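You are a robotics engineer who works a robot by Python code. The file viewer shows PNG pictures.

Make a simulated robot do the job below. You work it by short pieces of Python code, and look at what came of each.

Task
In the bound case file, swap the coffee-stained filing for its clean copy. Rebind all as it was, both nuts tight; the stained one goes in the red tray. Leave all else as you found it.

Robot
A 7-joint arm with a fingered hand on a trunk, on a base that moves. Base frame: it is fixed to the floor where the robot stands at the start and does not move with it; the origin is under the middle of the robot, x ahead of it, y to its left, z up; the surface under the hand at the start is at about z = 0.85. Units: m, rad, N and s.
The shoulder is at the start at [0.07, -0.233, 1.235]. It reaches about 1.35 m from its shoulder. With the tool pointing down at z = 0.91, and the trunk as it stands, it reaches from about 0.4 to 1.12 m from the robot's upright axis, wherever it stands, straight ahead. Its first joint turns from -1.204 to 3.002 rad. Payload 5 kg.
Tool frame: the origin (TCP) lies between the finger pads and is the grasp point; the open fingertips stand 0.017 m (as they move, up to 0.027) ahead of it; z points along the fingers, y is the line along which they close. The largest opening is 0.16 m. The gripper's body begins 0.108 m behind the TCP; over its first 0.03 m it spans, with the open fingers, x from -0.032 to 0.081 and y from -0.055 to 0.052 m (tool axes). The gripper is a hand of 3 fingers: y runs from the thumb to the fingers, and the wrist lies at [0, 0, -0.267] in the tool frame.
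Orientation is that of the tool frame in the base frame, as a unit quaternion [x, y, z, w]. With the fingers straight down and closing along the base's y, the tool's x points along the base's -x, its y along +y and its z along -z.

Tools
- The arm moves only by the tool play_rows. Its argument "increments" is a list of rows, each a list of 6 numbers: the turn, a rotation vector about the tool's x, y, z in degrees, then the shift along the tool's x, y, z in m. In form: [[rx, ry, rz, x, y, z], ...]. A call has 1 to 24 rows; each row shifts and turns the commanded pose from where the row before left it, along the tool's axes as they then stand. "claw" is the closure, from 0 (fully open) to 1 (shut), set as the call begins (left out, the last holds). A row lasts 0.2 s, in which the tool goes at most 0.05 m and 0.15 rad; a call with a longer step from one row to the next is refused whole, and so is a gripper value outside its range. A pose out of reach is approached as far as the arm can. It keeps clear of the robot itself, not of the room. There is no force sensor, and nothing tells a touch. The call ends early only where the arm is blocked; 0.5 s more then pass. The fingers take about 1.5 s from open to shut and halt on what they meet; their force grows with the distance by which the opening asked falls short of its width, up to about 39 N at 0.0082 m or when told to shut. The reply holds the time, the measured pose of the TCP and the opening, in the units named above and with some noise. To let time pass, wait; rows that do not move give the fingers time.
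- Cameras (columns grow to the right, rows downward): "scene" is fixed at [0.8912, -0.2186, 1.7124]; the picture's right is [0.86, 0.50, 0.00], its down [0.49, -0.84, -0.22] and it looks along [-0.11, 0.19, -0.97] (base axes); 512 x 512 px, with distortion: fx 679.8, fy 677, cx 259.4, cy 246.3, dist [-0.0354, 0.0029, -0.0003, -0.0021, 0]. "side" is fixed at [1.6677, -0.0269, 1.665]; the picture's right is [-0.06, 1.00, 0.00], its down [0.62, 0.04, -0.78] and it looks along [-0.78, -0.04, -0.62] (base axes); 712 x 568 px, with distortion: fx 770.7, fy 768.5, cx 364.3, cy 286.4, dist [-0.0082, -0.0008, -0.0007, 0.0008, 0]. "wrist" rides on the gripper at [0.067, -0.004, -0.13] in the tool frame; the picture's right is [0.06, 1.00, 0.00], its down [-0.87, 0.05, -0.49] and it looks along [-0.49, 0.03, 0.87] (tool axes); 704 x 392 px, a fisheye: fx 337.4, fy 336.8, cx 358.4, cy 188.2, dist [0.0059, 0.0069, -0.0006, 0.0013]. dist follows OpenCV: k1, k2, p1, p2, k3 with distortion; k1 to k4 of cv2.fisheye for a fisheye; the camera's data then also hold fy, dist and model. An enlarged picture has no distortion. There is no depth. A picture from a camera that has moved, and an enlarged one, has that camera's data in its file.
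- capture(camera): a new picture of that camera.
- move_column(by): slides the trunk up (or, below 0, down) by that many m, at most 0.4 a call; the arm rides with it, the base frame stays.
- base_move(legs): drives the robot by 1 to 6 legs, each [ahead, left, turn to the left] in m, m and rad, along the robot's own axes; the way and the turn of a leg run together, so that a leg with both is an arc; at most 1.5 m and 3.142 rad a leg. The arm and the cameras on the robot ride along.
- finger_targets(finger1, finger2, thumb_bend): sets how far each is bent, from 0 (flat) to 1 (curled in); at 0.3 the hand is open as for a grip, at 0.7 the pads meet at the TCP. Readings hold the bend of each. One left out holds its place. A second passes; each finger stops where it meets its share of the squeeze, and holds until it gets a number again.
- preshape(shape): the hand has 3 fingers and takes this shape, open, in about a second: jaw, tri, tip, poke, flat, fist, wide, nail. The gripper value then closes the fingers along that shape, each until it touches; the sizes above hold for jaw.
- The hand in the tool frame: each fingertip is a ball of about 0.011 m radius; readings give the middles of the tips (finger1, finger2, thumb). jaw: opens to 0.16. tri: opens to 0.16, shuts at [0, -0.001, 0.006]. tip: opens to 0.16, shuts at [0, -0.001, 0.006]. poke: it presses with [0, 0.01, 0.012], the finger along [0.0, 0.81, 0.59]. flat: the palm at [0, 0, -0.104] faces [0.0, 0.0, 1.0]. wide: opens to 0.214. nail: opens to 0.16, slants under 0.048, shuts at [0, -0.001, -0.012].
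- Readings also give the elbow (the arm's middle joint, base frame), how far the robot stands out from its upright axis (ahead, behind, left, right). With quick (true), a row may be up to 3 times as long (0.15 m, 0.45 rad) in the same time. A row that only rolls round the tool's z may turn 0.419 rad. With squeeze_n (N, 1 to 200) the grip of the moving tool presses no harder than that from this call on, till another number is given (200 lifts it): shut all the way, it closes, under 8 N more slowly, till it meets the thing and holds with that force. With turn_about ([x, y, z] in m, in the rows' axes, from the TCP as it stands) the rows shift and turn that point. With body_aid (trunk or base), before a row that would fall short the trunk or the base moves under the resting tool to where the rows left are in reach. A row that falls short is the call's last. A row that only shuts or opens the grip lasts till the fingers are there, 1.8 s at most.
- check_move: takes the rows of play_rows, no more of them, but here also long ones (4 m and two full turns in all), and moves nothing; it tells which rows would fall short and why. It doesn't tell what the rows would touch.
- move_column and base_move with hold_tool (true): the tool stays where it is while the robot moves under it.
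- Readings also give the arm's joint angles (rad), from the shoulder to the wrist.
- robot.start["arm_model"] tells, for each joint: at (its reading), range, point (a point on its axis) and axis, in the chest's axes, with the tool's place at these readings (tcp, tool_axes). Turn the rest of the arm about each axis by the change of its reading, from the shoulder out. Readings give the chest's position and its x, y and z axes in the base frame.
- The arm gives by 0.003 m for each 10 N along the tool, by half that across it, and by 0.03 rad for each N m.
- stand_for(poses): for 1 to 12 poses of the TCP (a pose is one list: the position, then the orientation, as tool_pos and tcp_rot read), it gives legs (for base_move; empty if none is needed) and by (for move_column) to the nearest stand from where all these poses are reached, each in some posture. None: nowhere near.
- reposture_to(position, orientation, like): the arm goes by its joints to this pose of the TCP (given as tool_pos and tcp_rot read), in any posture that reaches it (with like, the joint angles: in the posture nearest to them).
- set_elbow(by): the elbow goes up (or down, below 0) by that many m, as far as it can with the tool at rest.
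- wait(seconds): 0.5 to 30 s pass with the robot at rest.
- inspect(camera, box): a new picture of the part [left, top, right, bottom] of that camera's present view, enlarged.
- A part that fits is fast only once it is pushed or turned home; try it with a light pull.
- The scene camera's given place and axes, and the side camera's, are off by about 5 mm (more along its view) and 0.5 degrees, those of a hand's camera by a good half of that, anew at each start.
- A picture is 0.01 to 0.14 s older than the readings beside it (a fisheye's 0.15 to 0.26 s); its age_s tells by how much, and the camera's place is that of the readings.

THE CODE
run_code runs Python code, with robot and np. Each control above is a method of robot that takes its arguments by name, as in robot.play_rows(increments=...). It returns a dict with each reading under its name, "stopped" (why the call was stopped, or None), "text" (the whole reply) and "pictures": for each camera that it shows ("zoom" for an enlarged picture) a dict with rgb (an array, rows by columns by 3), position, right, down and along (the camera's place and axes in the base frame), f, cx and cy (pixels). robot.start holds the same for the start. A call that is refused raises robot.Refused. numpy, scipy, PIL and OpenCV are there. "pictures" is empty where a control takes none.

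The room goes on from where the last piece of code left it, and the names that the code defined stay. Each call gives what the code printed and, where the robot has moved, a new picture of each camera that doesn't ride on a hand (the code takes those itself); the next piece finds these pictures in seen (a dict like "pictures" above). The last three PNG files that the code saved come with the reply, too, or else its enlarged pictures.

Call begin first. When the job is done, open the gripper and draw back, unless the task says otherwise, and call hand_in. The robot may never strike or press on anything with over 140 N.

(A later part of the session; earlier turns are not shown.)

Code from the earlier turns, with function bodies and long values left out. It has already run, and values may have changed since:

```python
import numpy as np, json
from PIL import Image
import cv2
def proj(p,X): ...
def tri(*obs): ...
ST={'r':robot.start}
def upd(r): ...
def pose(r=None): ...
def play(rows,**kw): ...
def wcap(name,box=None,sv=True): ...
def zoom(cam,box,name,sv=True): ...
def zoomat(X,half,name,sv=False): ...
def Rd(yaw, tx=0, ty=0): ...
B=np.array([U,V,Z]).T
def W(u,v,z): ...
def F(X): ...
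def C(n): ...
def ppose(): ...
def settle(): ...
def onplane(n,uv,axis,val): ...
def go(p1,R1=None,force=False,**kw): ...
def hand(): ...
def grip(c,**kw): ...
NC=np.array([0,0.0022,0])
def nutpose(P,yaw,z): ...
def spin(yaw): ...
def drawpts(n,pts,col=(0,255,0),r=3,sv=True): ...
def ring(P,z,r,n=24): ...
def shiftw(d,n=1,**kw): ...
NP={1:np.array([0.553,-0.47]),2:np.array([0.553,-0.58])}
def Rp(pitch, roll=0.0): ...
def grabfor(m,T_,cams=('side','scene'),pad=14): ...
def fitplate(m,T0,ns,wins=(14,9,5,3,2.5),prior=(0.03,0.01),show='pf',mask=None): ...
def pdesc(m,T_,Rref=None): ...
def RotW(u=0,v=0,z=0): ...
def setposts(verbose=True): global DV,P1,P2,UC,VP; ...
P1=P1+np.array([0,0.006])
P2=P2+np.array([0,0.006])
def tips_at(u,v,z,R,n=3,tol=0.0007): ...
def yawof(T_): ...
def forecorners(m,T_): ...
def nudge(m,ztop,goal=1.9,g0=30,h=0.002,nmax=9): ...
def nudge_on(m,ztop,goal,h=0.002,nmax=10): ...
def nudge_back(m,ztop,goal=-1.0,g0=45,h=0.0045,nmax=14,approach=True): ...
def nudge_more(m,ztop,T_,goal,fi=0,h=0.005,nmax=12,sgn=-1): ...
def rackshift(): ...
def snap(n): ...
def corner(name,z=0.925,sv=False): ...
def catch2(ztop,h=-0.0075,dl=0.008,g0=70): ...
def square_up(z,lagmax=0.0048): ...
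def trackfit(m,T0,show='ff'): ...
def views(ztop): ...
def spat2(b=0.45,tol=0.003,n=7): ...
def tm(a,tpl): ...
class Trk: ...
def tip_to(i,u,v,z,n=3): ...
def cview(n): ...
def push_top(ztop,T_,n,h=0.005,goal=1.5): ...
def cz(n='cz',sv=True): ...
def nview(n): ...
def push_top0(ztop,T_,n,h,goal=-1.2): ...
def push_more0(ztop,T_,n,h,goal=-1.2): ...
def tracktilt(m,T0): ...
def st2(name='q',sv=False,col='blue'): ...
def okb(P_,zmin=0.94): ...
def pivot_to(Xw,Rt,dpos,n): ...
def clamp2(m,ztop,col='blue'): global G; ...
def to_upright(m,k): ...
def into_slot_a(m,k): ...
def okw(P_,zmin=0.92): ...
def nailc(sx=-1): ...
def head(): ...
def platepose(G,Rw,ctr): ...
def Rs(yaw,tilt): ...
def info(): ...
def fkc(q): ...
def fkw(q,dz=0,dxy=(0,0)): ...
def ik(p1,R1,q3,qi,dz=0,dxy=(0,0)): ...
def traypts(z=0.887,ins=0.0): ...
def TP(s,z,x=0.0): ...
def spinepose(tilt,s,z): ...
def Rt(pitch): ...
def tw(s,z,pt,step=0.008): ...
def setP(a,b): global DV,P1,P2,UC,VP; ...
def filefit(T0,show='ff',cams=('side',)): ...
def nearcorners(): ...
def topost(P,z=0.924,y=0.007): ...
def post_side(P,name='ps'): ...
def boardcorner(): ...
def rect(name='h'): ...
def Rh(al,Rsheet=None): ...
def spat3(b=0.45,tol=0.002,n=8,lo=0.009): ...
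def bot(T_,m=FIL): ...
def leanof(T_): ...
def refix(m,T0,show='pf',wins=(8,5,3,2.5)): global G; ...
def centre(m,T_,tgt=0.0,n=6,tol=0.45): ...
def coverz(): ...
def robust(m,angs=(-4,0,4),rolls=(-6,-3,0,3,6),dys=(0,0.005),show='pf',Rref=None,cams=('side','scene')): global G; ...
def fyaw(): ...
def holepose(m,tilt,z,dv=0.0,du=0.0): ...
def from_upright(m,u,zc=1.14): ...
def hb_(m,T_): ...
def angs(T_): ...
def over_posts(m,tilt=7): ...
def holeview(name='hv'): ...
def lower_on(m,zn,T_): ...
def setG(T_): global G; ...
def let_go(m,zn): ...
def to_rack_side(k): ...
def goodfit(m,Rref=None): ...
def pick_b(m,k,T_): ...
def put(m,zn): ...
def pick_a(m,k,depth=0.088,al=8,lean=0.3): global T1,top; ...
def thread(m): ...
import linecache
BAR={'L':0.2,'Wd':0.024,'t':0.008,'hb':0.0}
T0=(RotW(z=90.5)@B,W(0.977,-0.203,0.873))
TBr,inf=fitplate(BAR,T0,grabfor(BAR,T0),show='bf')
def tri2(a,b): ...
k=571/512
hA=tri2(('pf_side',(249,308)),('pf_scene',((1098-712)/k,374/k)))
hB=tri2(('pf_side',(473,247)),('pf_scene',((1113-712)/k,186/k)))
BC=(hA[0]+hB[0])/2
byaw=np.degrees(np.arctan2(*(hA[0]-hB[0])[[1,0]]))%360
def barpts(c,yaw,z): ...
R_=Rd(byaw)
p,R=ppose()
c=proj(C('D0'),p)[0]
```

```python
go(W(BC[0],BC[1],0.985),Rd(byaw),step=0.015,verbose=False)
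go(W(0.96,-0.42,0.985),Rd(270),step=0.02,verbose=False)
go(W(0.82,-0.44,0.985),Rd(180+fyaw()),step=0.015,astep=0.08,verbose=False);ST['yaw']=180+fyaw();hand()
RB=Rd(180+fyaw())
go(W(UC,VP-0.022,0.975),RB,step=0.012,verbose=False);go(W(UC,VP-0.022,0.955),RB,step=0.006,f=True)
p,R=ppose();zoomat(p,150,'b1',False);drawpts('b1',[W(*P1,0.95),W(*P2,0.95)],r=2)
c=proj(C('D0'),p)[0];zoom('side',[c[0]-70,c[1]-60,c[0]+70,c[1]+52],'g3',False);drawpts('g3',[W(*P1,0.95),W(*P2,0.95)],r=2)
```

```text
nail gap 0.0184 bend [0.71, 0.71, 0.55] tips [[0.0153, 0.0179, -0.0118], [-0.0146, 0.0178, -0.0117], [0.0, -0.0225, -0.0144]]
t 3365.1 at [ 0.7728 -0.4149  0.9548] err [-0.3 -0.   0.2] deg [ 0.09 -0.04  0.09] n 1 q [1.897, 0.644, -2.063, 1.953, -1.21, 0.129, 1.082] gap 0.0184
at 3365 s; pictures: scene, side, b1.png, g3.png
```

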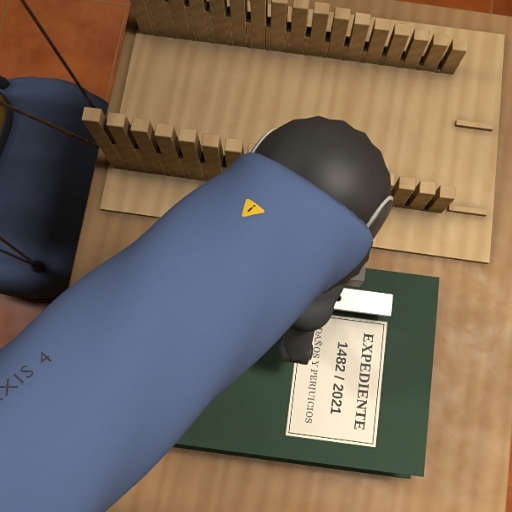

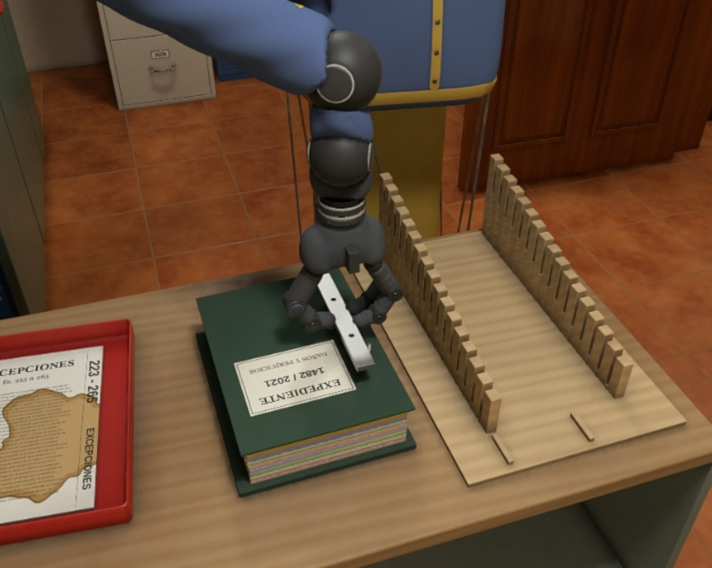

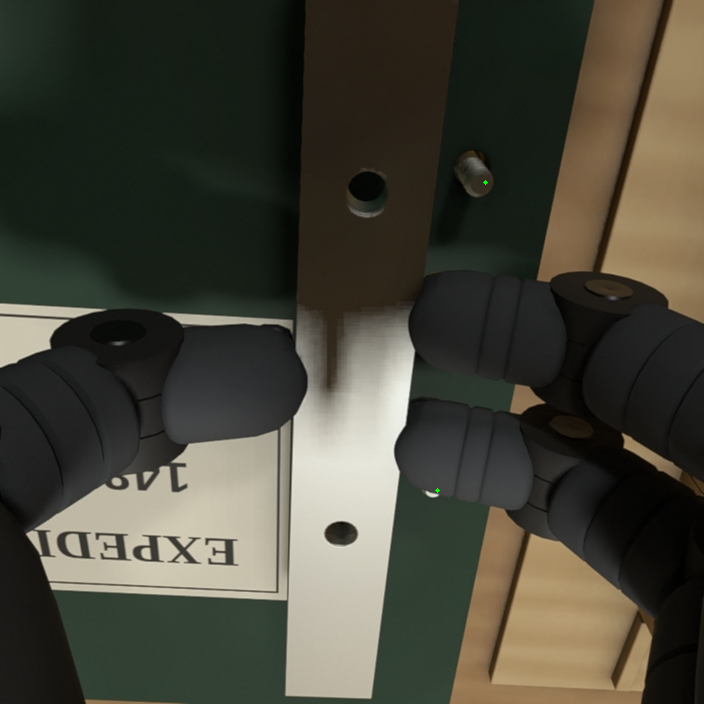

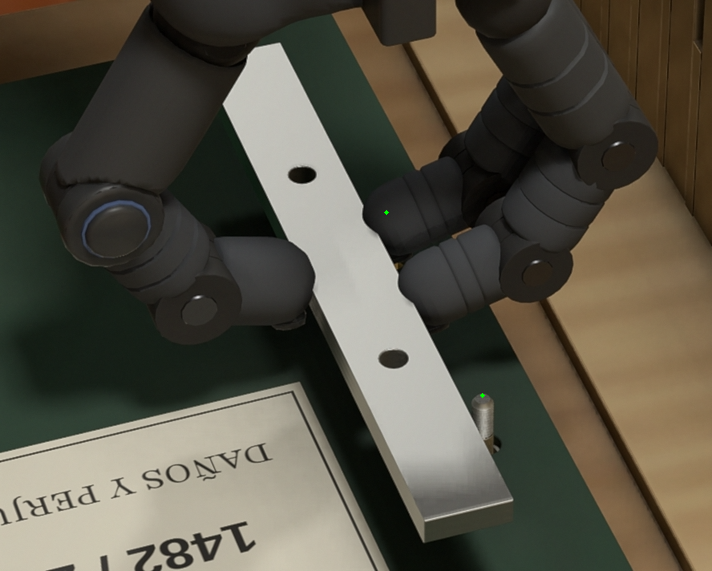

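```python
h1=tri2(('b1',(367,192)),('g3',(302,175)));h2=tri2(('b1',(341,533)),('g3',(393,358)));print(h1,h2,np.linalg.norm(h1[0]-h2[0]))
print('post1 wrist',onplane('b1',(480,184),2,0.9495),P1,'post2 side',onplane('g3',(483,399),0,P2[0]),P2)
p,R=ppose();print('in tool',R.T@(W(*h1[0])-p),R.T@(W(*h2[0])-p))
for z in [0.966,0.968]:print(z,onplane('b1',(367,192),2,z),onplane('b1',(341,533),2,z),onplane('g3',(302,175),2,z),onplane('g3',(393,358),2,z))
for uv in [(424,521),(513,497),(424,541),(513,517)]:print(onplane('g3',uv,0,h2[0][0]+0.06))
```

```text
(array([ 0.7321, -0.4182,  0.9697]), array([0.45, 0.45])) (array([ 0.8116, -0.4169,  0.9698]), array([0.43, 0.43])) 0.0794260511421085
post1 wrist [ 0.7333 -0.3945  0.9495] [ 0.7326 -0.3936] post2 side [ 0.8123 -0.3918  0.9486] [ 0.8123 -0.3922]
in tool [ 0.0407 -0.0027 -0.0148] [-0.0387 -0.0027 -0.015 ]
0.966 [ 0.7329 -0.4185  0.966 ] [ 0.8148 -0.4171  0.966 ] [ 0.7279 -0.4166  0.966 ] [ 0.8076 -0.4153  0.966 ]
0.968 [ 0.7324 -0.4186  0.968 ] [ 0.813  -0.4172  0.968 ] [ 0.7302 -0.4172  0.968 ] [ 0.8097 -0.4159  0.968 ]
[ 0.8716 -0.4274  0.97  ]
[ 0.8716 -0.4039  0.9711]
[ 0.8716 -0.4274  0.963 ]
[ 0.8716 -0.4038  0.9641]
at 3365 s; pictures: none, as the robot has not moved
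```

```python
HT=[R.T@(W(*h1[0])-p),R.T@(W(*h2[0])-p)]
pt=p+W(0.0008,0.0241,-0.0095)
go(p+W(0.0008,0.0241,0),RB,step=0.006,verbose=False);go(pt,RB,step=0.004,f=True)
def barlook(n=''):
    p,R=ppose();z=F(p+R@HT[0])[2]
    ex=[W(*P1,z),W(*P2,z)]
    zoomat(p+R@[0.005,0,-0.015],115,'b1',False);a=drawpts('b1',ex,r=2,sv=False);a=((a/255.)**0.6*255).astype(np.uint8);Image.fromarray(a).save('b1.png')
    c=proj(C('D0'),W(UC,VP,z))[0];zoom('side',[c[0]-45,c[1]-36,c[0]+45,c[1]+36],'g3',False);drawpts('g3',ex,r=2)
    print('holes by arm',F(p+R@HT[0]),F(p+R@HT[1]))
barlook()
```

```text
t 3372.8 at [ 0.7736 -0.3909  0.9455] err [-0.   0.1 -0.2] deg [-0.51 -0.06  0.15] n 4 q [1.876, 0.611, -2.056, 1.95, -1.192, 0.12, 1.114] gap 0.0182
holes by arm [ 0.733  -0.3943  0.9603] [ 0.8124 -0.3931  0.9604]
at 3373 s; pictures: scene, side, b1.png, g3.png
```

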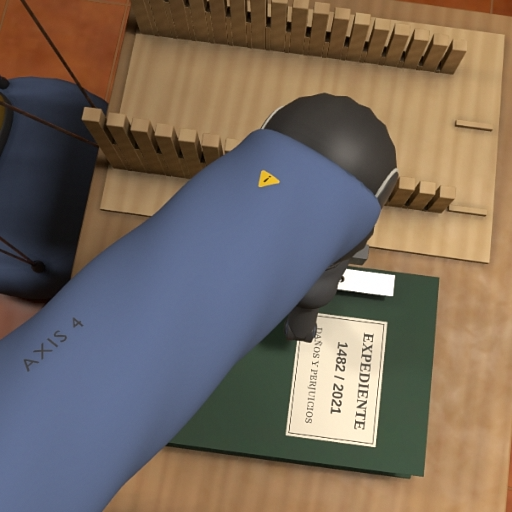

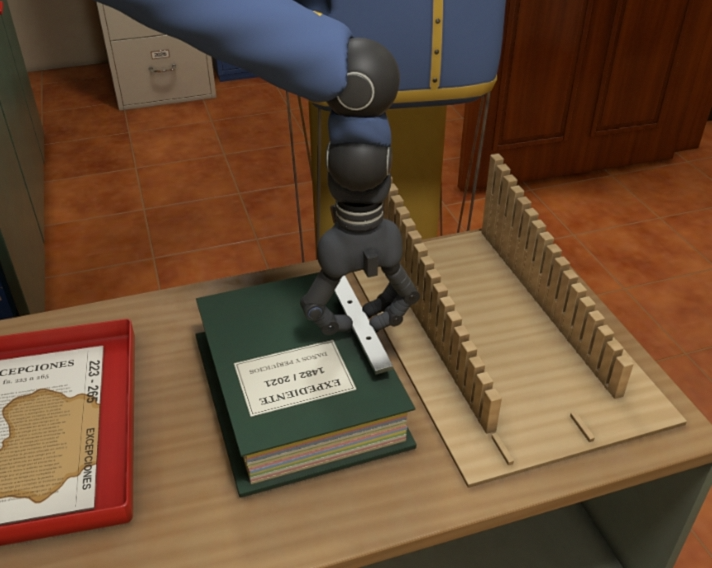

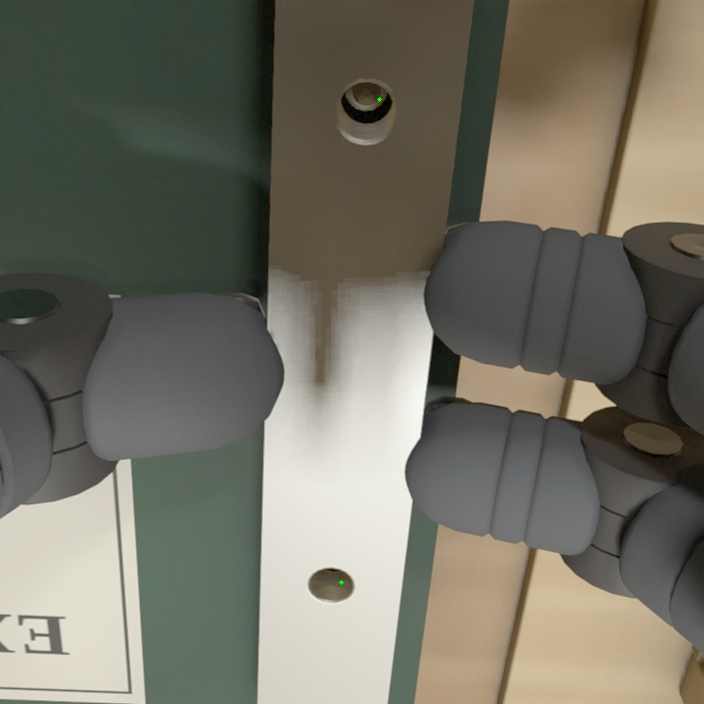

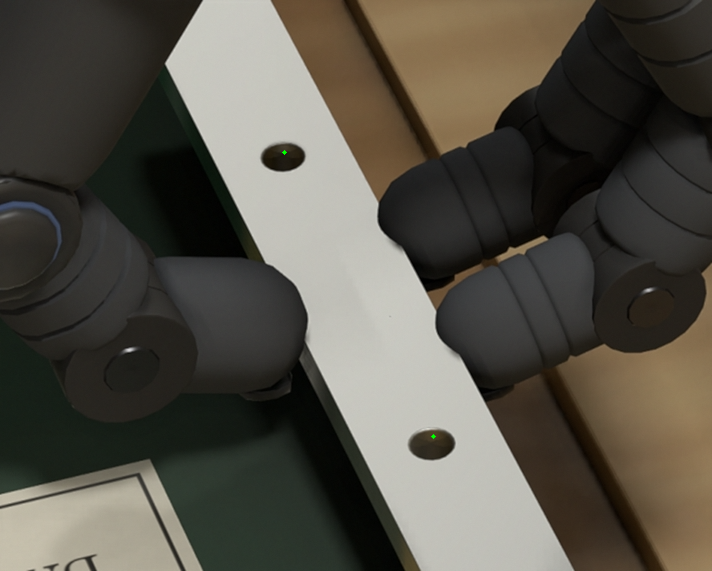

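```python
shiftw([0,0,-0.004],3);shiftw([0,0,-0.003],3);hand();barlook();print(F(pose()[0]))
Image.open('g3.png').save('g2.png')
shiftw([0,0,-0.003],3);hand();barlook();print(F(pose()[0]))
```

```text
nail gap 0.0157 bend [0.72, 0.72, 0.56] tips [[0.0148, 0.0184, -0.0116], [-0.0148, 0.0186, -0.0119], [0.0003, -0.0222, -0.0136]]
holes by arm [ 0.7333 -0.3935  0.9538] [ 0.8127 -0.3921  0.9538]
[ 0.7739 -0.3899  0.9389]
nail gap 0.0127 bend [0.73, 0.73, 0.57] tips [[0.0152, 0.0146, -0.0112], [-0.0149, 0.0143, -0.0129], [-0.0006, -0.0188, -0.0138]]
holes by arm [ 0.7324 -0.3951  0.952 ] [ 0.8118 -0.3938  0.952 ]
[ 0.773  -0.3916  0.9371]
at 3377 s; pictures: scene, side, g2.png, b1.png, g3.png
```

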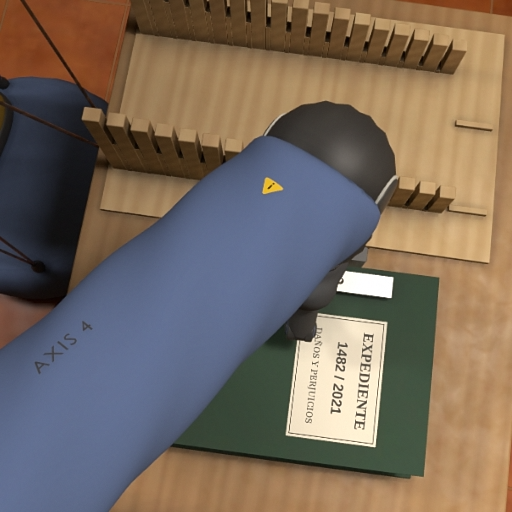

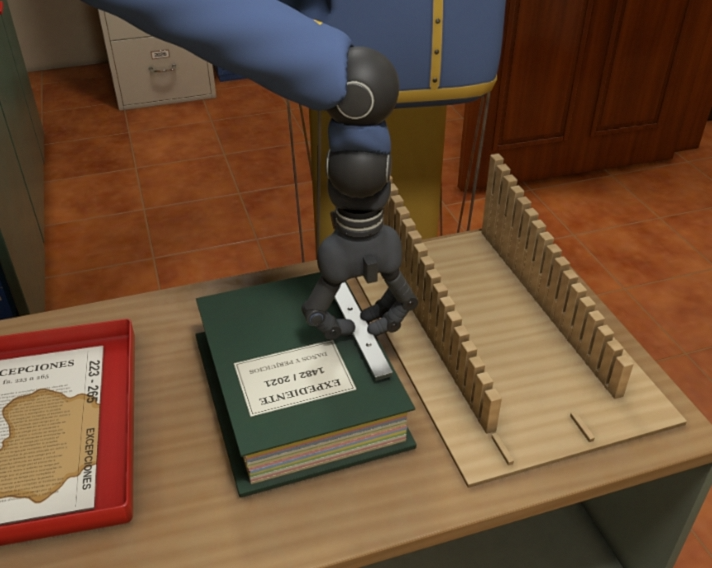

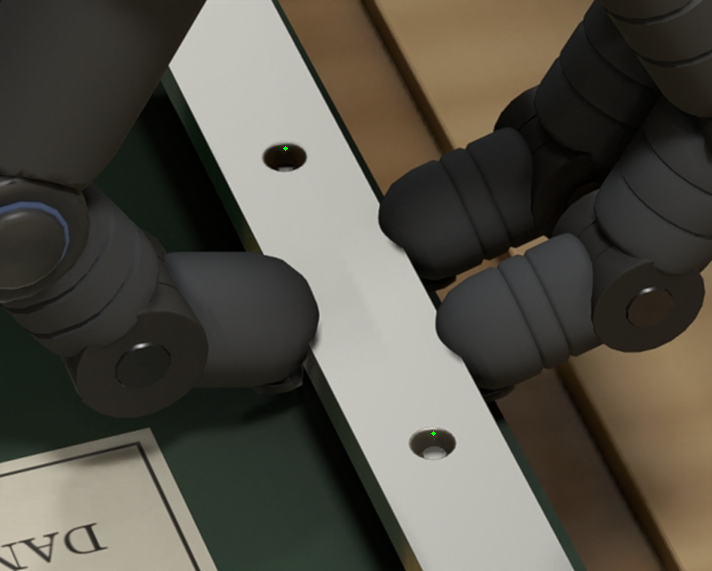

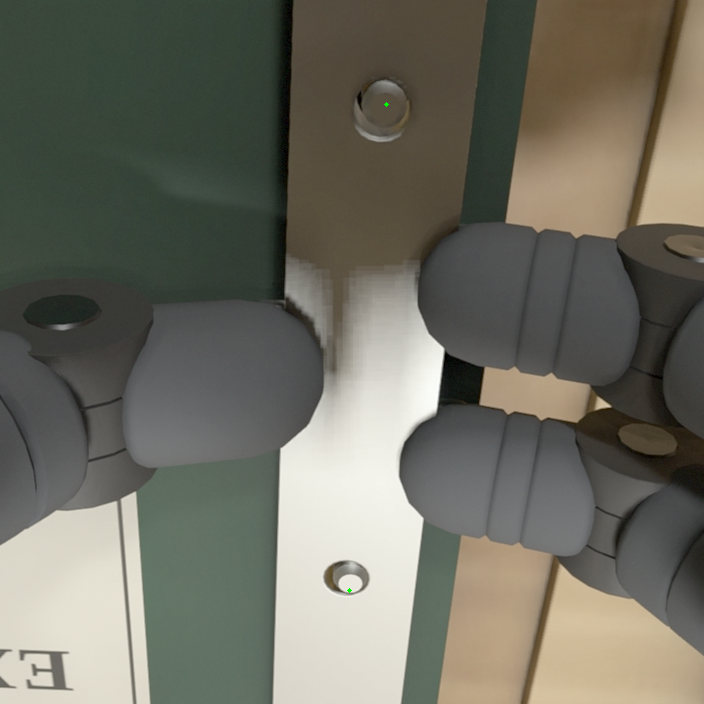

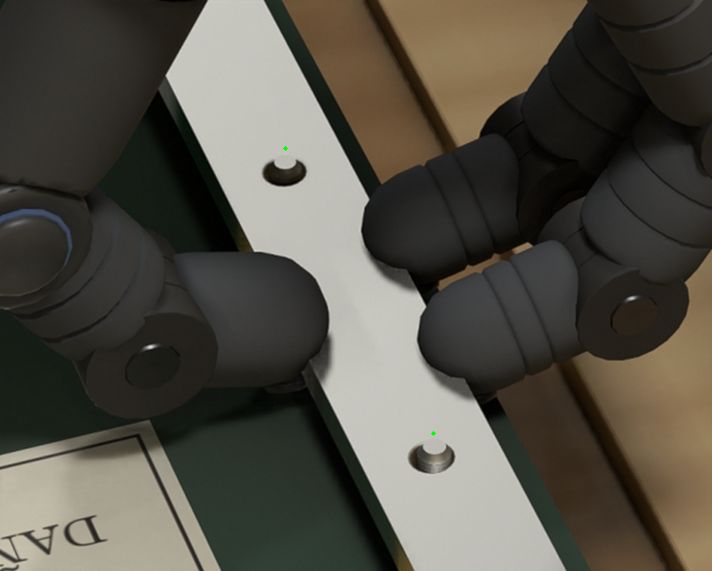

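```python
shiftw([0,0,-0.0015],2)
grip(0.76);shiftw([0,0,0.03],4);shiftw([0,0,0.05],4)
go(W(0.64,-0.56,1.04),Rd(180),verbose=False);ST['yaw']=180
play([[0]*6],squeeze_n=200);upd(robot.preshape(shape='jaw'));grip(0.72)
go(W(0.60,-0.68,1.06),Rd(180),verbose=False)
setposts()
c=proj(C('D0'),W(UC,VP,0.94))[0];zoom('side',[c[0]-70,c[1]-56,c[0]+70,c[1]+56],'g3',False);drawpts('g3',barpts(np.array([UC,VP]),fyaw(),0.940),r=2)
c=proj(C('S0'),W(UC,VP,0.94))[0];zoom('scene',[c[0]-105,c[1]-105,c[0]+105,c[1]+105],'g2',False);drawpts('g2',barpts(np.array([UC,VP]),fyaw(),0.940),r=1)
```

```text
nail gap 0.0371 bend [0.65, 0.65, 0.5] tips [[0.0151, 0.0296, -0.0117], [-0.0153, 0.0303, -0.0122], [0.0, -0.0314, -0.0129]]
jaw gap 0.0443 bend [0.59, 0.59, 0.59] tips [[0.0154, 0.0333, 0.0057], [-0.0151, 0.0331, 0.0062], [0.0005, -0.0348, 0.005]]
posts [[0.7327, -0.3939, 0.95], [0.8123, -0.3925, 0.95]] dist 0.07959285980858564
at 3392 s; pictures: scene, side, g3.png, g2.png
```

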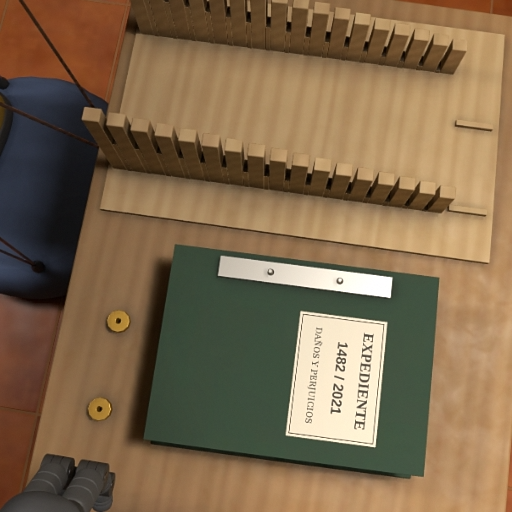

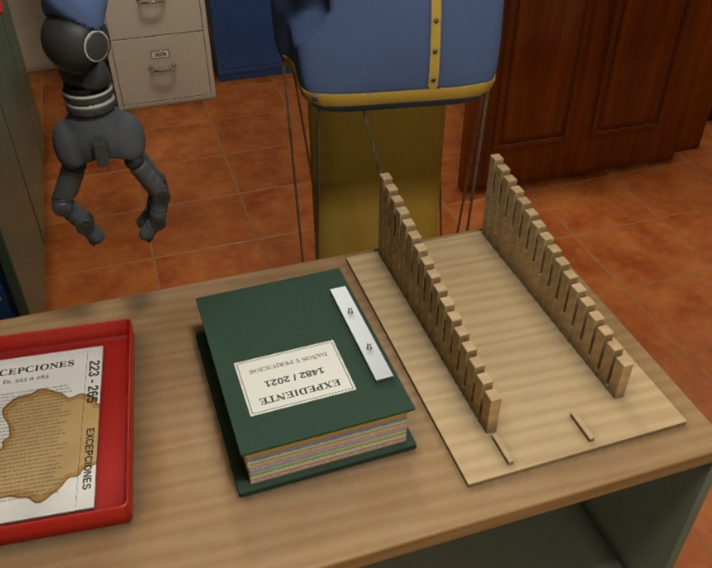

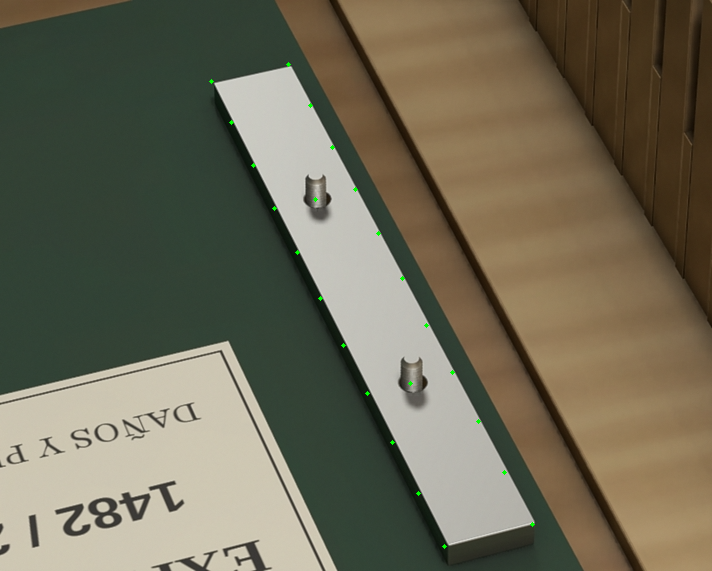

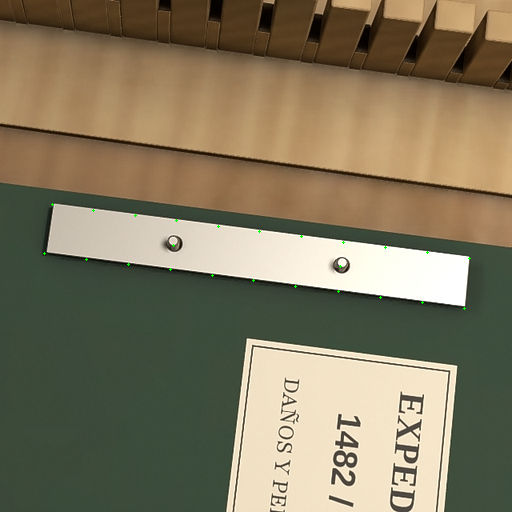

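```python
def yellow(cm):
    a=np.asarray(cm['rgb']).astype(float);return ((a[...,0]>110)&(a[...,0]-a[...,2]>85)&(a[...,1]>0.66*a[...,0])).astype(np.uint8)
def nutscene(P,z=0.865,name='ns'):
    c=proj(C('S0'),W(P[0],P[1],z))[0];zoom('scene',[c[0]-22,c[1]-22,c[0]+22,c[1]+22],name,False);cm=C(name)
    m=cv2.morphologyEx(yellow(cm),cv2.MORPH_OPEN,np.ones((5,5),np.uint8));cs,h=cv2.findContours(m,cv2.RETR_CCOMP,cv2.CHAIN_APPROX_NONE)
    k=max(range(len(cs)),key=lambda i:cv2.contourArea(cs[i]));hs=[cs[i] for i in range(len(cs)) if h[0][i][3]==k and cv2.contourArea(cs[i])>1000]
    e=cv2.fitEllipse(hs[0]) if hs else cv2.fitEllipse(cs[k]);X=onplane(name,e[0],2,z);print('nut',X,np.round(e[1]),len(hs));return X,drawpts(name,np.r_[ring(X,z,0.0135,12),ring(X,z,0.0035,8)],r=2,sv=False)
N1,a=nutscene(NP[1]);N2,b=nutscene(NP[2]);Image.fromarray(np.hstack([a,b])).save('nn.png')
go(*nutpose(N1,180,1.03),verbose=False);go(*nutpose(N1,180,0.895),step=0.025,f=True)
zoomat(W(*N1),100,'g1');drawpts('g1',np.r_[ring(N1,0.865,0.0135,12),ring(N1,0.865,0.0035,8)],r=2)
```

```text
nut [ 0.5532 -0.4692  0.865 ] [67. 71.] 1
nut [ 0.5512 -0.5784  0.865 ] [69. 75.] 1
t 3402.5 at [ 0.5526 -0.4708  0.8947] err [ 0.6 -0.6  0.3] deg [-0.18  0.08 -0.01] n 5 q [1.873, 0.93, -2.176, 2.388, -1.192, -0.138, 1.206] gap 0.0446
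at 3403 s; pictures: scene, side, nn.png, g1.png
```

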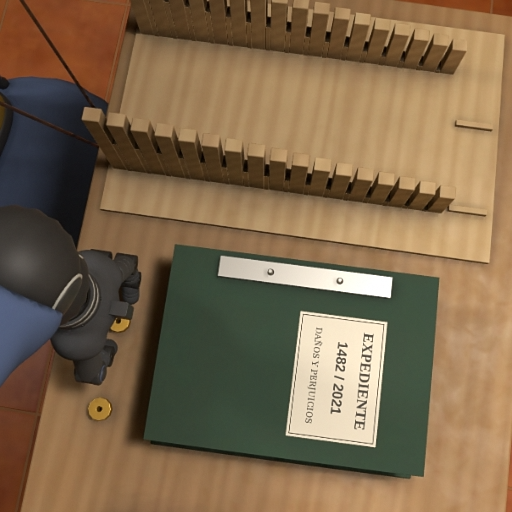

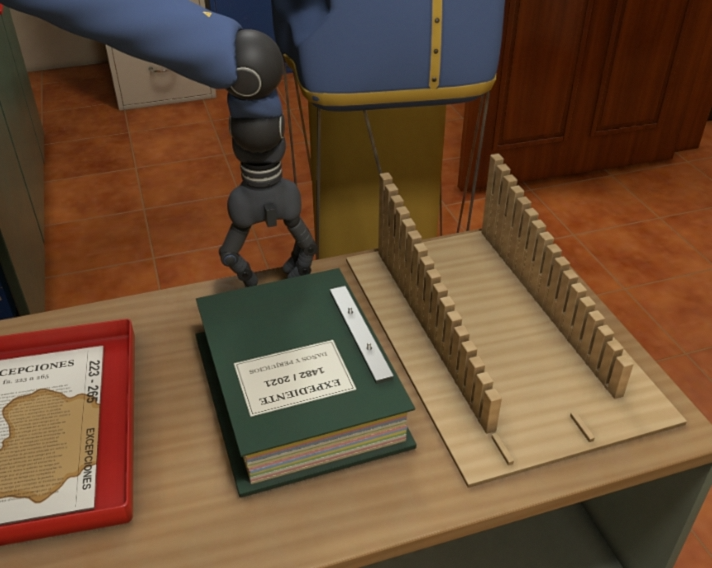

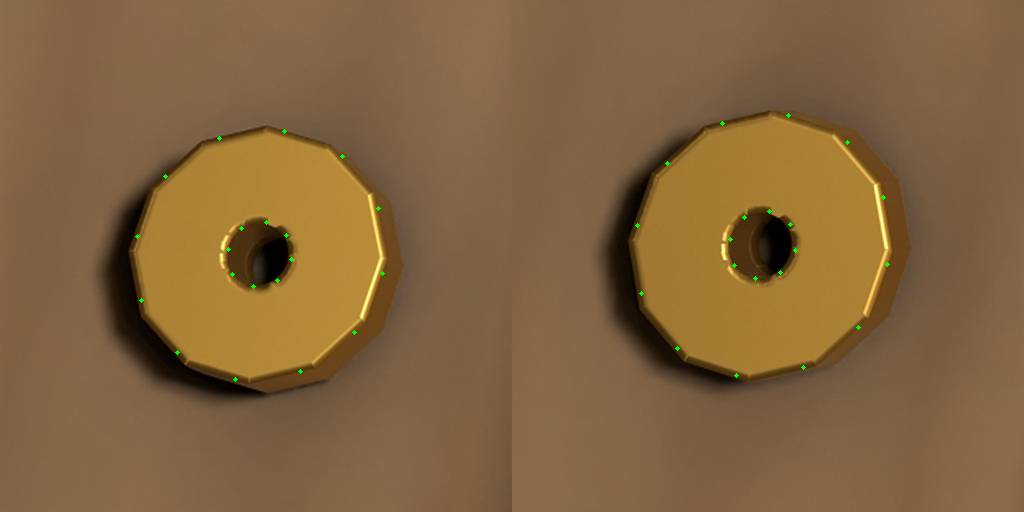

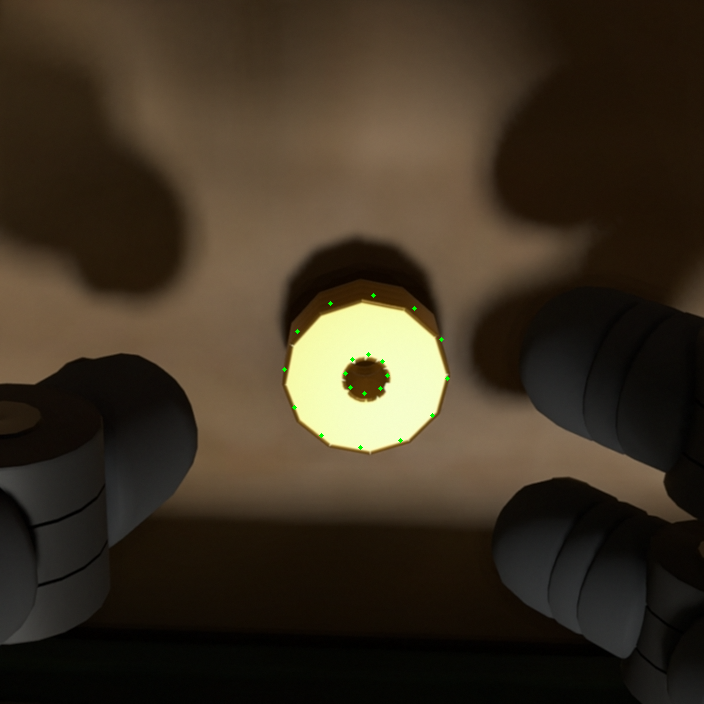

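```python
def takenut(N):
    go(*nutpose(N,180,0.878),step=0.006,verbose=False);go(*nutpose(N,180,0.8693),step=0.003,f=True)
    grip(1.0,squeeze_n=15);print(F(pose()[0]))
    shiftw([0,0,0.008],4);hand();shiftw([0,0,0.03],4);hand()
    go(*nutpose(N,180,0.995),step=0.02,verbose=False)
takenut(N1+np.array([0.0006,0,0]))
go(*nutpose(P1,180,0.995),step=0.025,verbose=False);ST['yaw']=180
spin(360);settle()
go(*nutpose(P1,360,0.980),step=0.005,f=True);hand()
p,R=ppose();zoomat(p+R@[0,0.002,0.012],70,'g1',False);drawpts('g1',[W(*P1,0.95),W(*P1,F(p)[2]-0.0045),W(*P1,F(p)[2]-0.0185)],r=2)
c=proj(C('D0'),W(*P1,0.965))[0];zoom('side',[c[0]-45,c[1]-36,c[0]+45,c[1]+36],'g3',False);drawpts('g3',[W(*P1,0.95),W(*P1,F(p)[2]-0.0045),W(*P1,F(p)[2]-0.0185)],r=2)
```

```text
t 3411.8 at [ 0.5524 -0.4717  0.8696] err [ 1.5  0.4 -0.3] deg [ 0.11 -0.06 -0.01] n 5 q [1.82, 0.923, -2.182, 2.367, -1.178, -0.183, 1.189] gap 0.0447
jaw gap 0.0162 bend [0.66, 0.66, 0.66] tips [[0.015, 0.0179, 0.0063], [-0.0144, 0.0191, 0.0061], [0.0, -0.0183, 0.005]]
[ 0.5528 -0.4722  0.8696]
jaw gap 0.0162 bend [0.66, 0.66, 0.66] tips [[0.015, 0.0179, 0.0063], [-0.0144, 0.0191, 0.0061], [0.0, -0.0183, 0.005]]
jaw gap 0.0162 bend [0.66, 0.66, 0.66] tips [[0.015, 0.0179, 0.0063], [-0.0144, 0.0191, 0.0061], [0.0, -0.0183, 0.005]]
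Traceback (most recent call last):
  File "code242", line 9, in <module>
    spin(360);settle()
    ~~~~^^^^^
  File "code25", line 3, in spin
    d=yaw-ST.get('yaw',yawof());n=int(np.ceil(abs(d)/20))
                       ~~~~~^^
TypeError: yawof() missing 1 required positional argument: 'T_'
at 3422 s; pictures: scene, side
```

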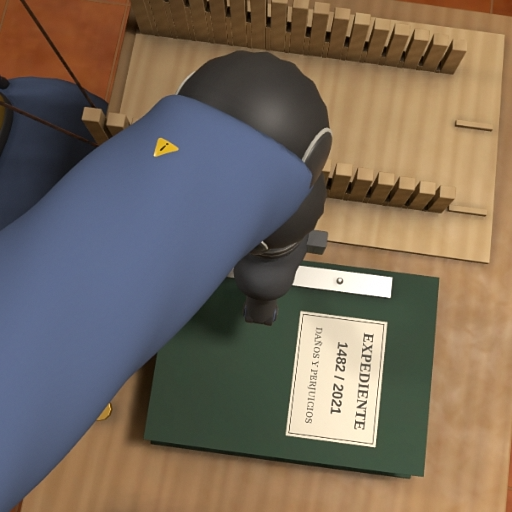

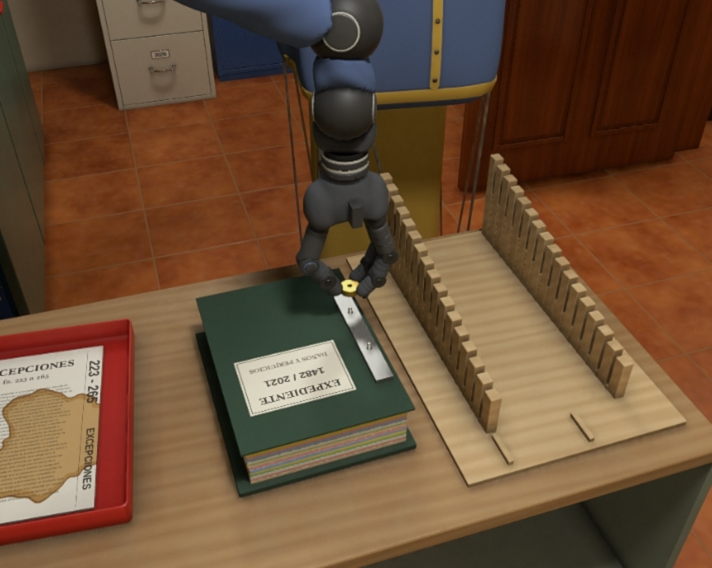

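```python
def hyaw(R=None):
    R=ppose()[1] if R is None else R
    x=F(R[:,0]);return np.degrees(np.arctan2(x[1],x[0]))%360
def spin(yaw,per=20):
    d=yaw-ST['yaw'];n=int(np.ceil(abs(d)/per))
    if n:play([[0,0,float(-d/n),0,0,0]]*n)
    ST['yaw']=yaw
spin(360,12);settle()
go(*nutpose(P1,360,0.980),step=0.005,f=True);hand()
def nutlook(P,dz=0.0045):
    p,R=ppose();ex=[W(*P,0.95),W(*P,F(p)[2]-dz),W(*P,F(p)[2]-dz-0.014)]
    zoomat(p+R@[0,0.002,0.012],70,'g1',False);a=drawpts('g1',ex,r=2,sv=False);Image.fromarray(((a/255.)**0.8*255).astype(np.uint8)).save('g1.png')
    c=proj(C('D0'),W(*P,0.96))[0];zoom('side',[c[0]-36,c[1]-29,c[0]+36,c[1]+29],'g3',False);drawpts('g3',ex,r=2)
nutlook(P1)
```

```text
t 3429.7 at [ 0.7326 -0.3918  0.9799] err [0.2 0.  0.1] deg [-0.12 -0.06 -0.06] n 2 q [2.04, 0.602, -2.196, 2.07, -1.093, 0.175, -1.925] gap 0.0165
jaw gap 0.0165 bend [0.67, 0.66, 0.66] tips [[0.0158, 0.0175, 0.0058], [-0.0153, 0.0188, 0.0059], [-0.0005, -0.0191, 0.004]]
at 3430 s; pictures: scene, side, g1.png, g3.png
```

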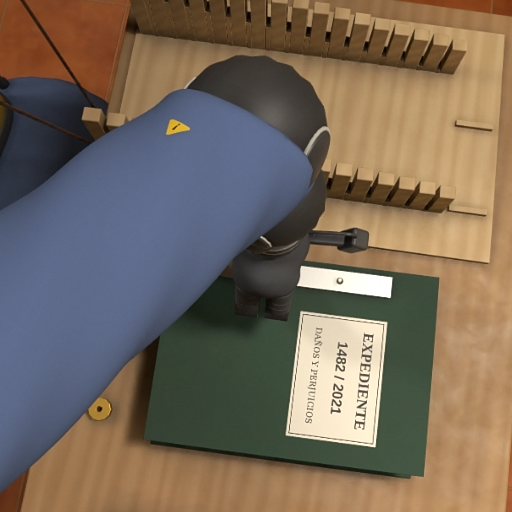

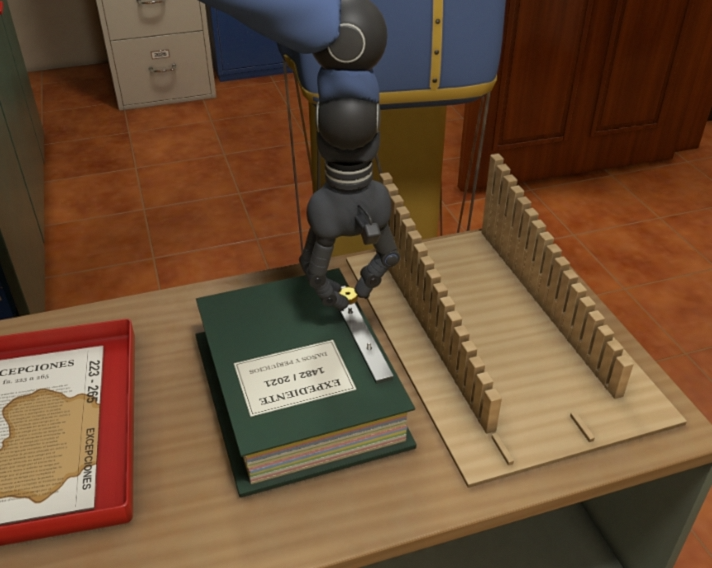

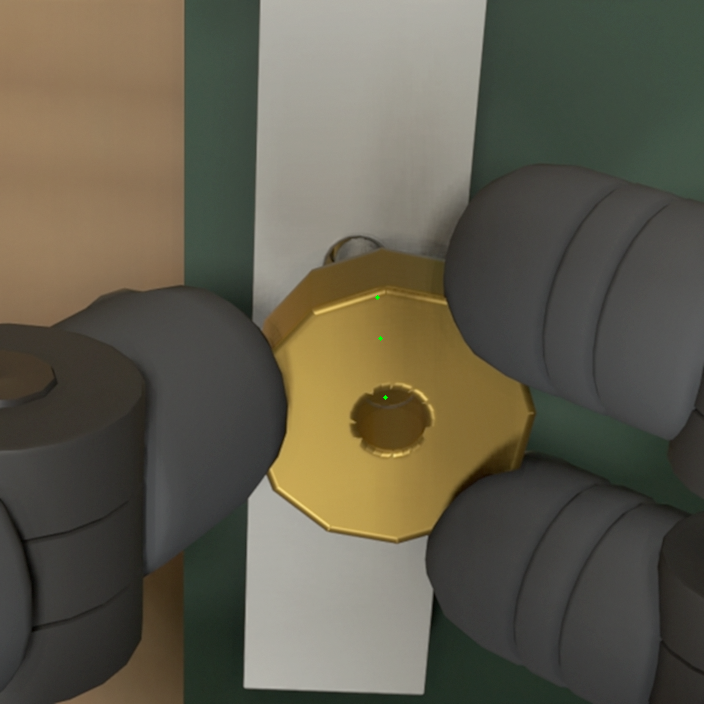

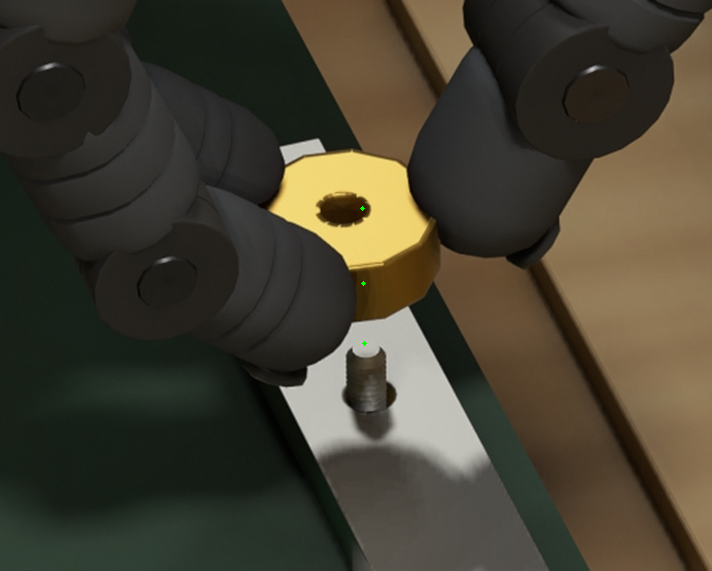

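```python
p,R=ppose()
wcap('wf',[250,0,480,260],False)
ends=[q for q in barpts(np.array([UC,VP+0.0004]),fyaw(),0.940)];ends=[ends[0],ends[1],ends[20],ends[21],W(*P2,0.95),W(*P1,0.94)]
a=drawpts('wf',ends,r=2,sv=False);Image.fromarray(((a/255.)**0.8*255).astype(np.uint8)).save('wf.png');print(np.round(proj(C('wf'),np.array(ends))))
print('raw tri',tri2(('g1',(391,420)),('g3',(343,209))),'tool',F(p))
print('side, post-corrected',onplane('g3',(343,209),0,P1[0])-onplane('g3',(365,349),0,P1[0]))
```

```text
[[ 382.  621.]
 [ 293.  618.]
 [ 487. -475.]
 [ 325. -487.]
 [ 381.   -3.]
 [ 352.  409.]]
raw tri (array([ 0.7285, -0.3952,  0.9721]), array([0.3, 0.3])) tool [ 0.7326 -0.3918  0.9799]
side, post-corrected [-0.     -0.003   0.0272]
at 3430 s; pictures: wf.png
```

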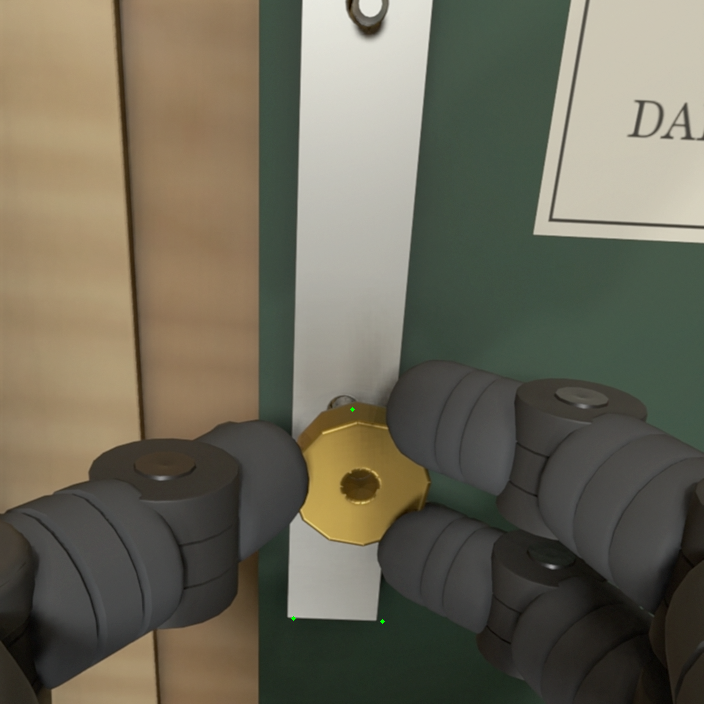

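```python
PS={1:onplane('g3',(365,349),0,P1[0])};print(PS)
def nutxy(P,z0):
    c=proj(C('D0'),W(P[0],P[1],z0))[0];zoom('side',[c[0]-30,c[1]-25,c[0]+30,c[1]+25],'nz',False);cm=C('nz')
    a=np.asarray(cm['rgb']).astype(float);top=(a[...,0]>150)&(a[...,0]-a[...,2]>65)&(a[...,1]>0.62*a[...,0])
    yel=cv2.morphologyEx(top.astype(np.uint8),cv2.MORPH_OPEN,np.ones((5,5),np.uint8))
    cs,h=cv2.findContours(yel,cv2.RETR_CCOMP,cv2.CHAIN_APPROX_NONE);best=None;c0=proj(cm,W(P[0],P[1],z0))[0]
    for k,cc in enumerate(cs):
        if h[0][k][3]>=0 and 400<cv2.contourArea(cc)<4500:
            e=cv2.fitEllipse(cc)
            if best is None or np.linalg.norm(np.array(e[0])-c0)<np.linalg.norm(np.array(best[0])-c0):best=e
    if best is None:print('no hole');return None
    X=onplane('nz',best[0],0,P[0]);print('   nut top',np.round(X[1:],4),np.round(best[1]),'tool',F(pose()[0]),'gap',ST['r']['finger_gap']);return X
def align(P,v0,z,n=6):
    X=nutxy(P,F(pose()[0])[2]-0.0035)
    for i in range(n):
        dv=v0-X[1];dz=z-X[2];du=P[0]-F(ppose()[0]+ppose()[1]@NC)[0]
        if abs(dv)<0.0004 and abs(dz)<0.001:break
        shiftw([0.5*du if abs(du)>0.0006 else 0,dv*(0.9 if abs(dv)>0.0015 else 0.7),dz*0.85 if abs(dz)>0.0007 else 0],max(1,int(abs(dz)/0.003)+1));X=nutxy(P,z)
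    return X
X=align(P1,PS[1][1],0.9665)
nutlook(P1,0.0035)
```

```text
{1: array([ 0.7327, -0.3938,  0.9487])}
   nut top [-0.3967  0.9759] [39. 64.] tool [ 0.7326 -0.3918  0.9799] gap 0.0165
   nut top [-0.3955  0.9669] [39. 63.] tool [ 0.7328 -0.3909  0.9709] gap 0.0166
   nut top [-0.3937  0.967 ] [39. 63.] tool [ 0.7338 -0.3908  0.9693] gap 0.0166
at 3432 s; pictures: scene, side, g1.png, g3.png
```

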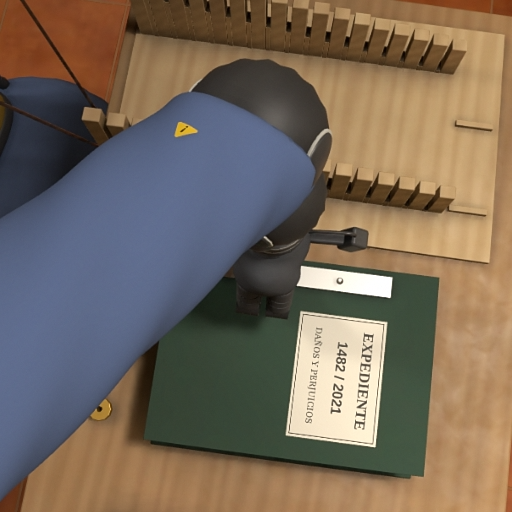

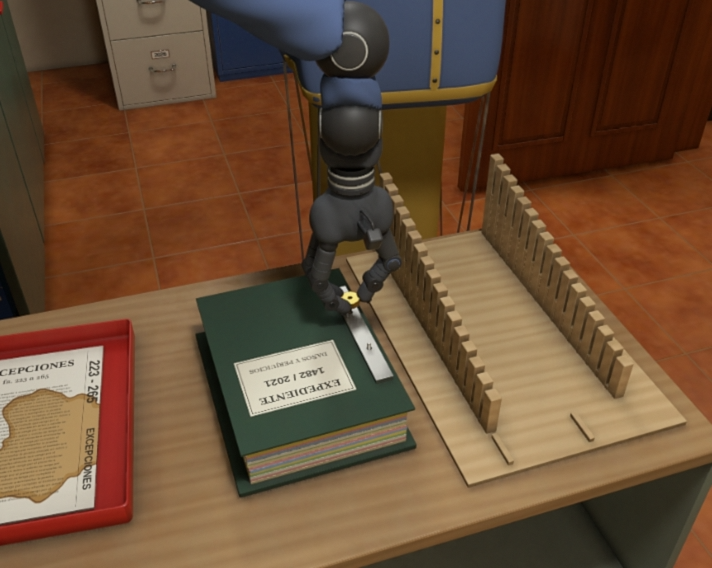

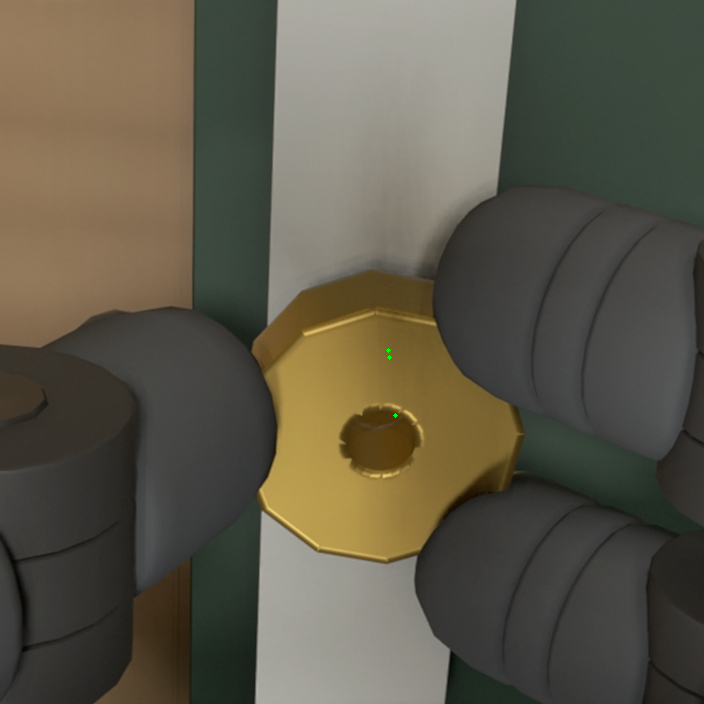

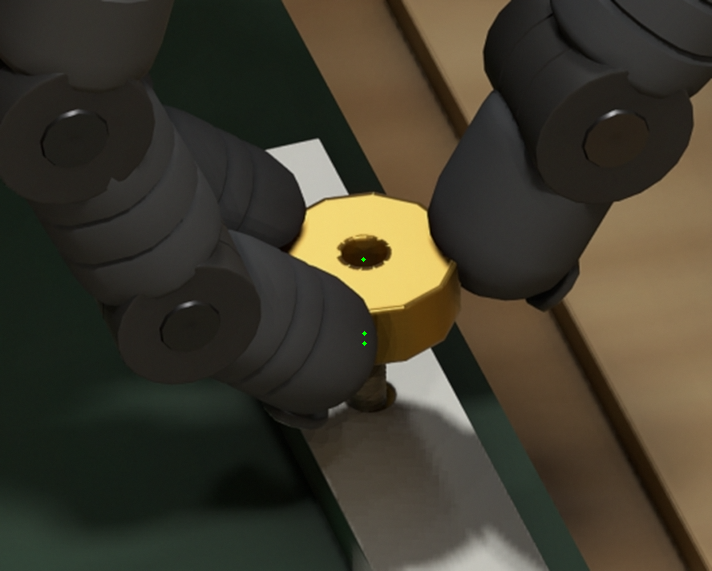

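```python
import inspect as _i
nutlook(P1); X=nutxy(P1,0.967); print(hyaw())
```

```text
nut top [-0.3937  0.967 ] [39. 63.] tool [ 0.7338 -0.3908  0.9693] gap 0.0166
0.10975551199053736
at 3432 s; pictures: g1.png, g3.png
```

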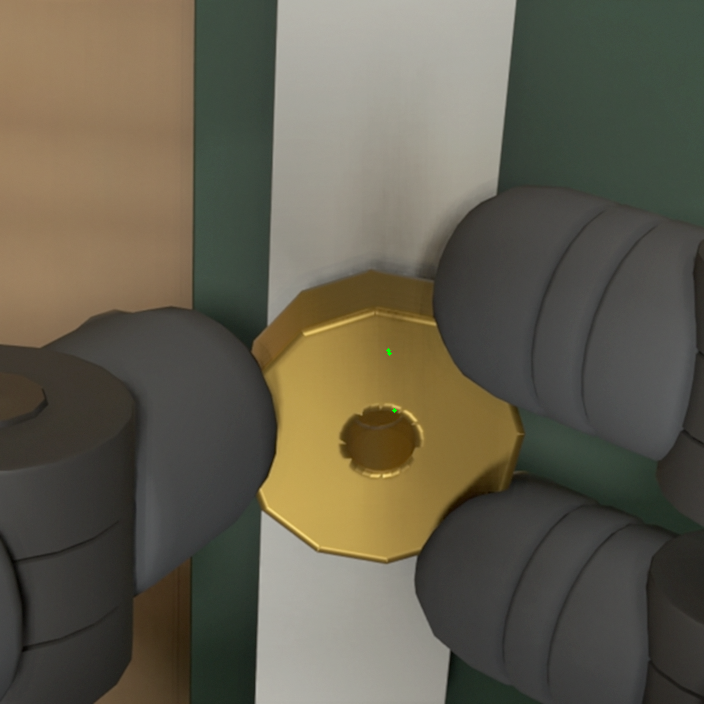

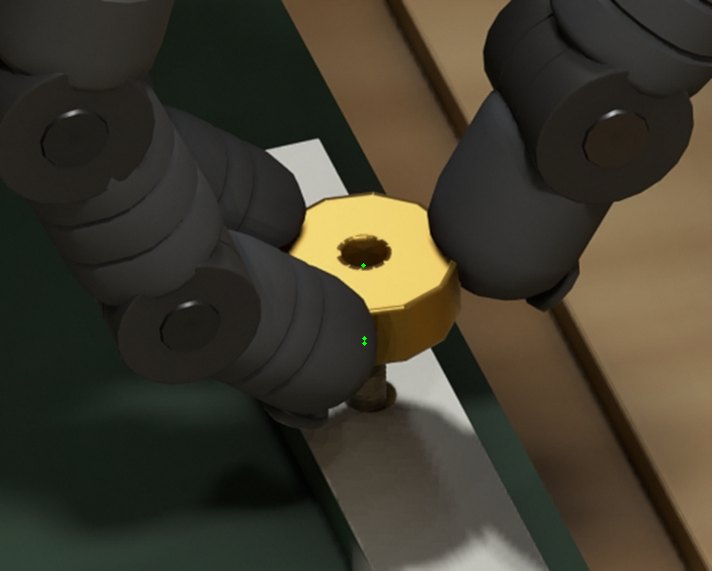

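```python
for i in range(4):
    shiftw([0.0002 if i<2 else 0,0,-0.0015],1); X=nutxy(P1,0.964)
nutlook(P1)
```

```text
nut top [-0.3927  0.9651] [39. 63.] tool [ 0.7333 -0.3886  0.9696] gap 0.0166
   nut top [-0.3927  0.9629] [39. 64.] tool [ 0.7357 -0.3885  0.9686] gap 0.0166
   nut top [-0.3925  0.9625] [39. 63.] tool [ 0.7335 -0.388   0.9668] gap 0.017
   nut top [-0.3924  0.9625] [39. 64.] tool [ 0.7333 -0.3878  0.9665] gap 0.017
at 3436 s; pictures: scene, side, g1.png, g3.png
```

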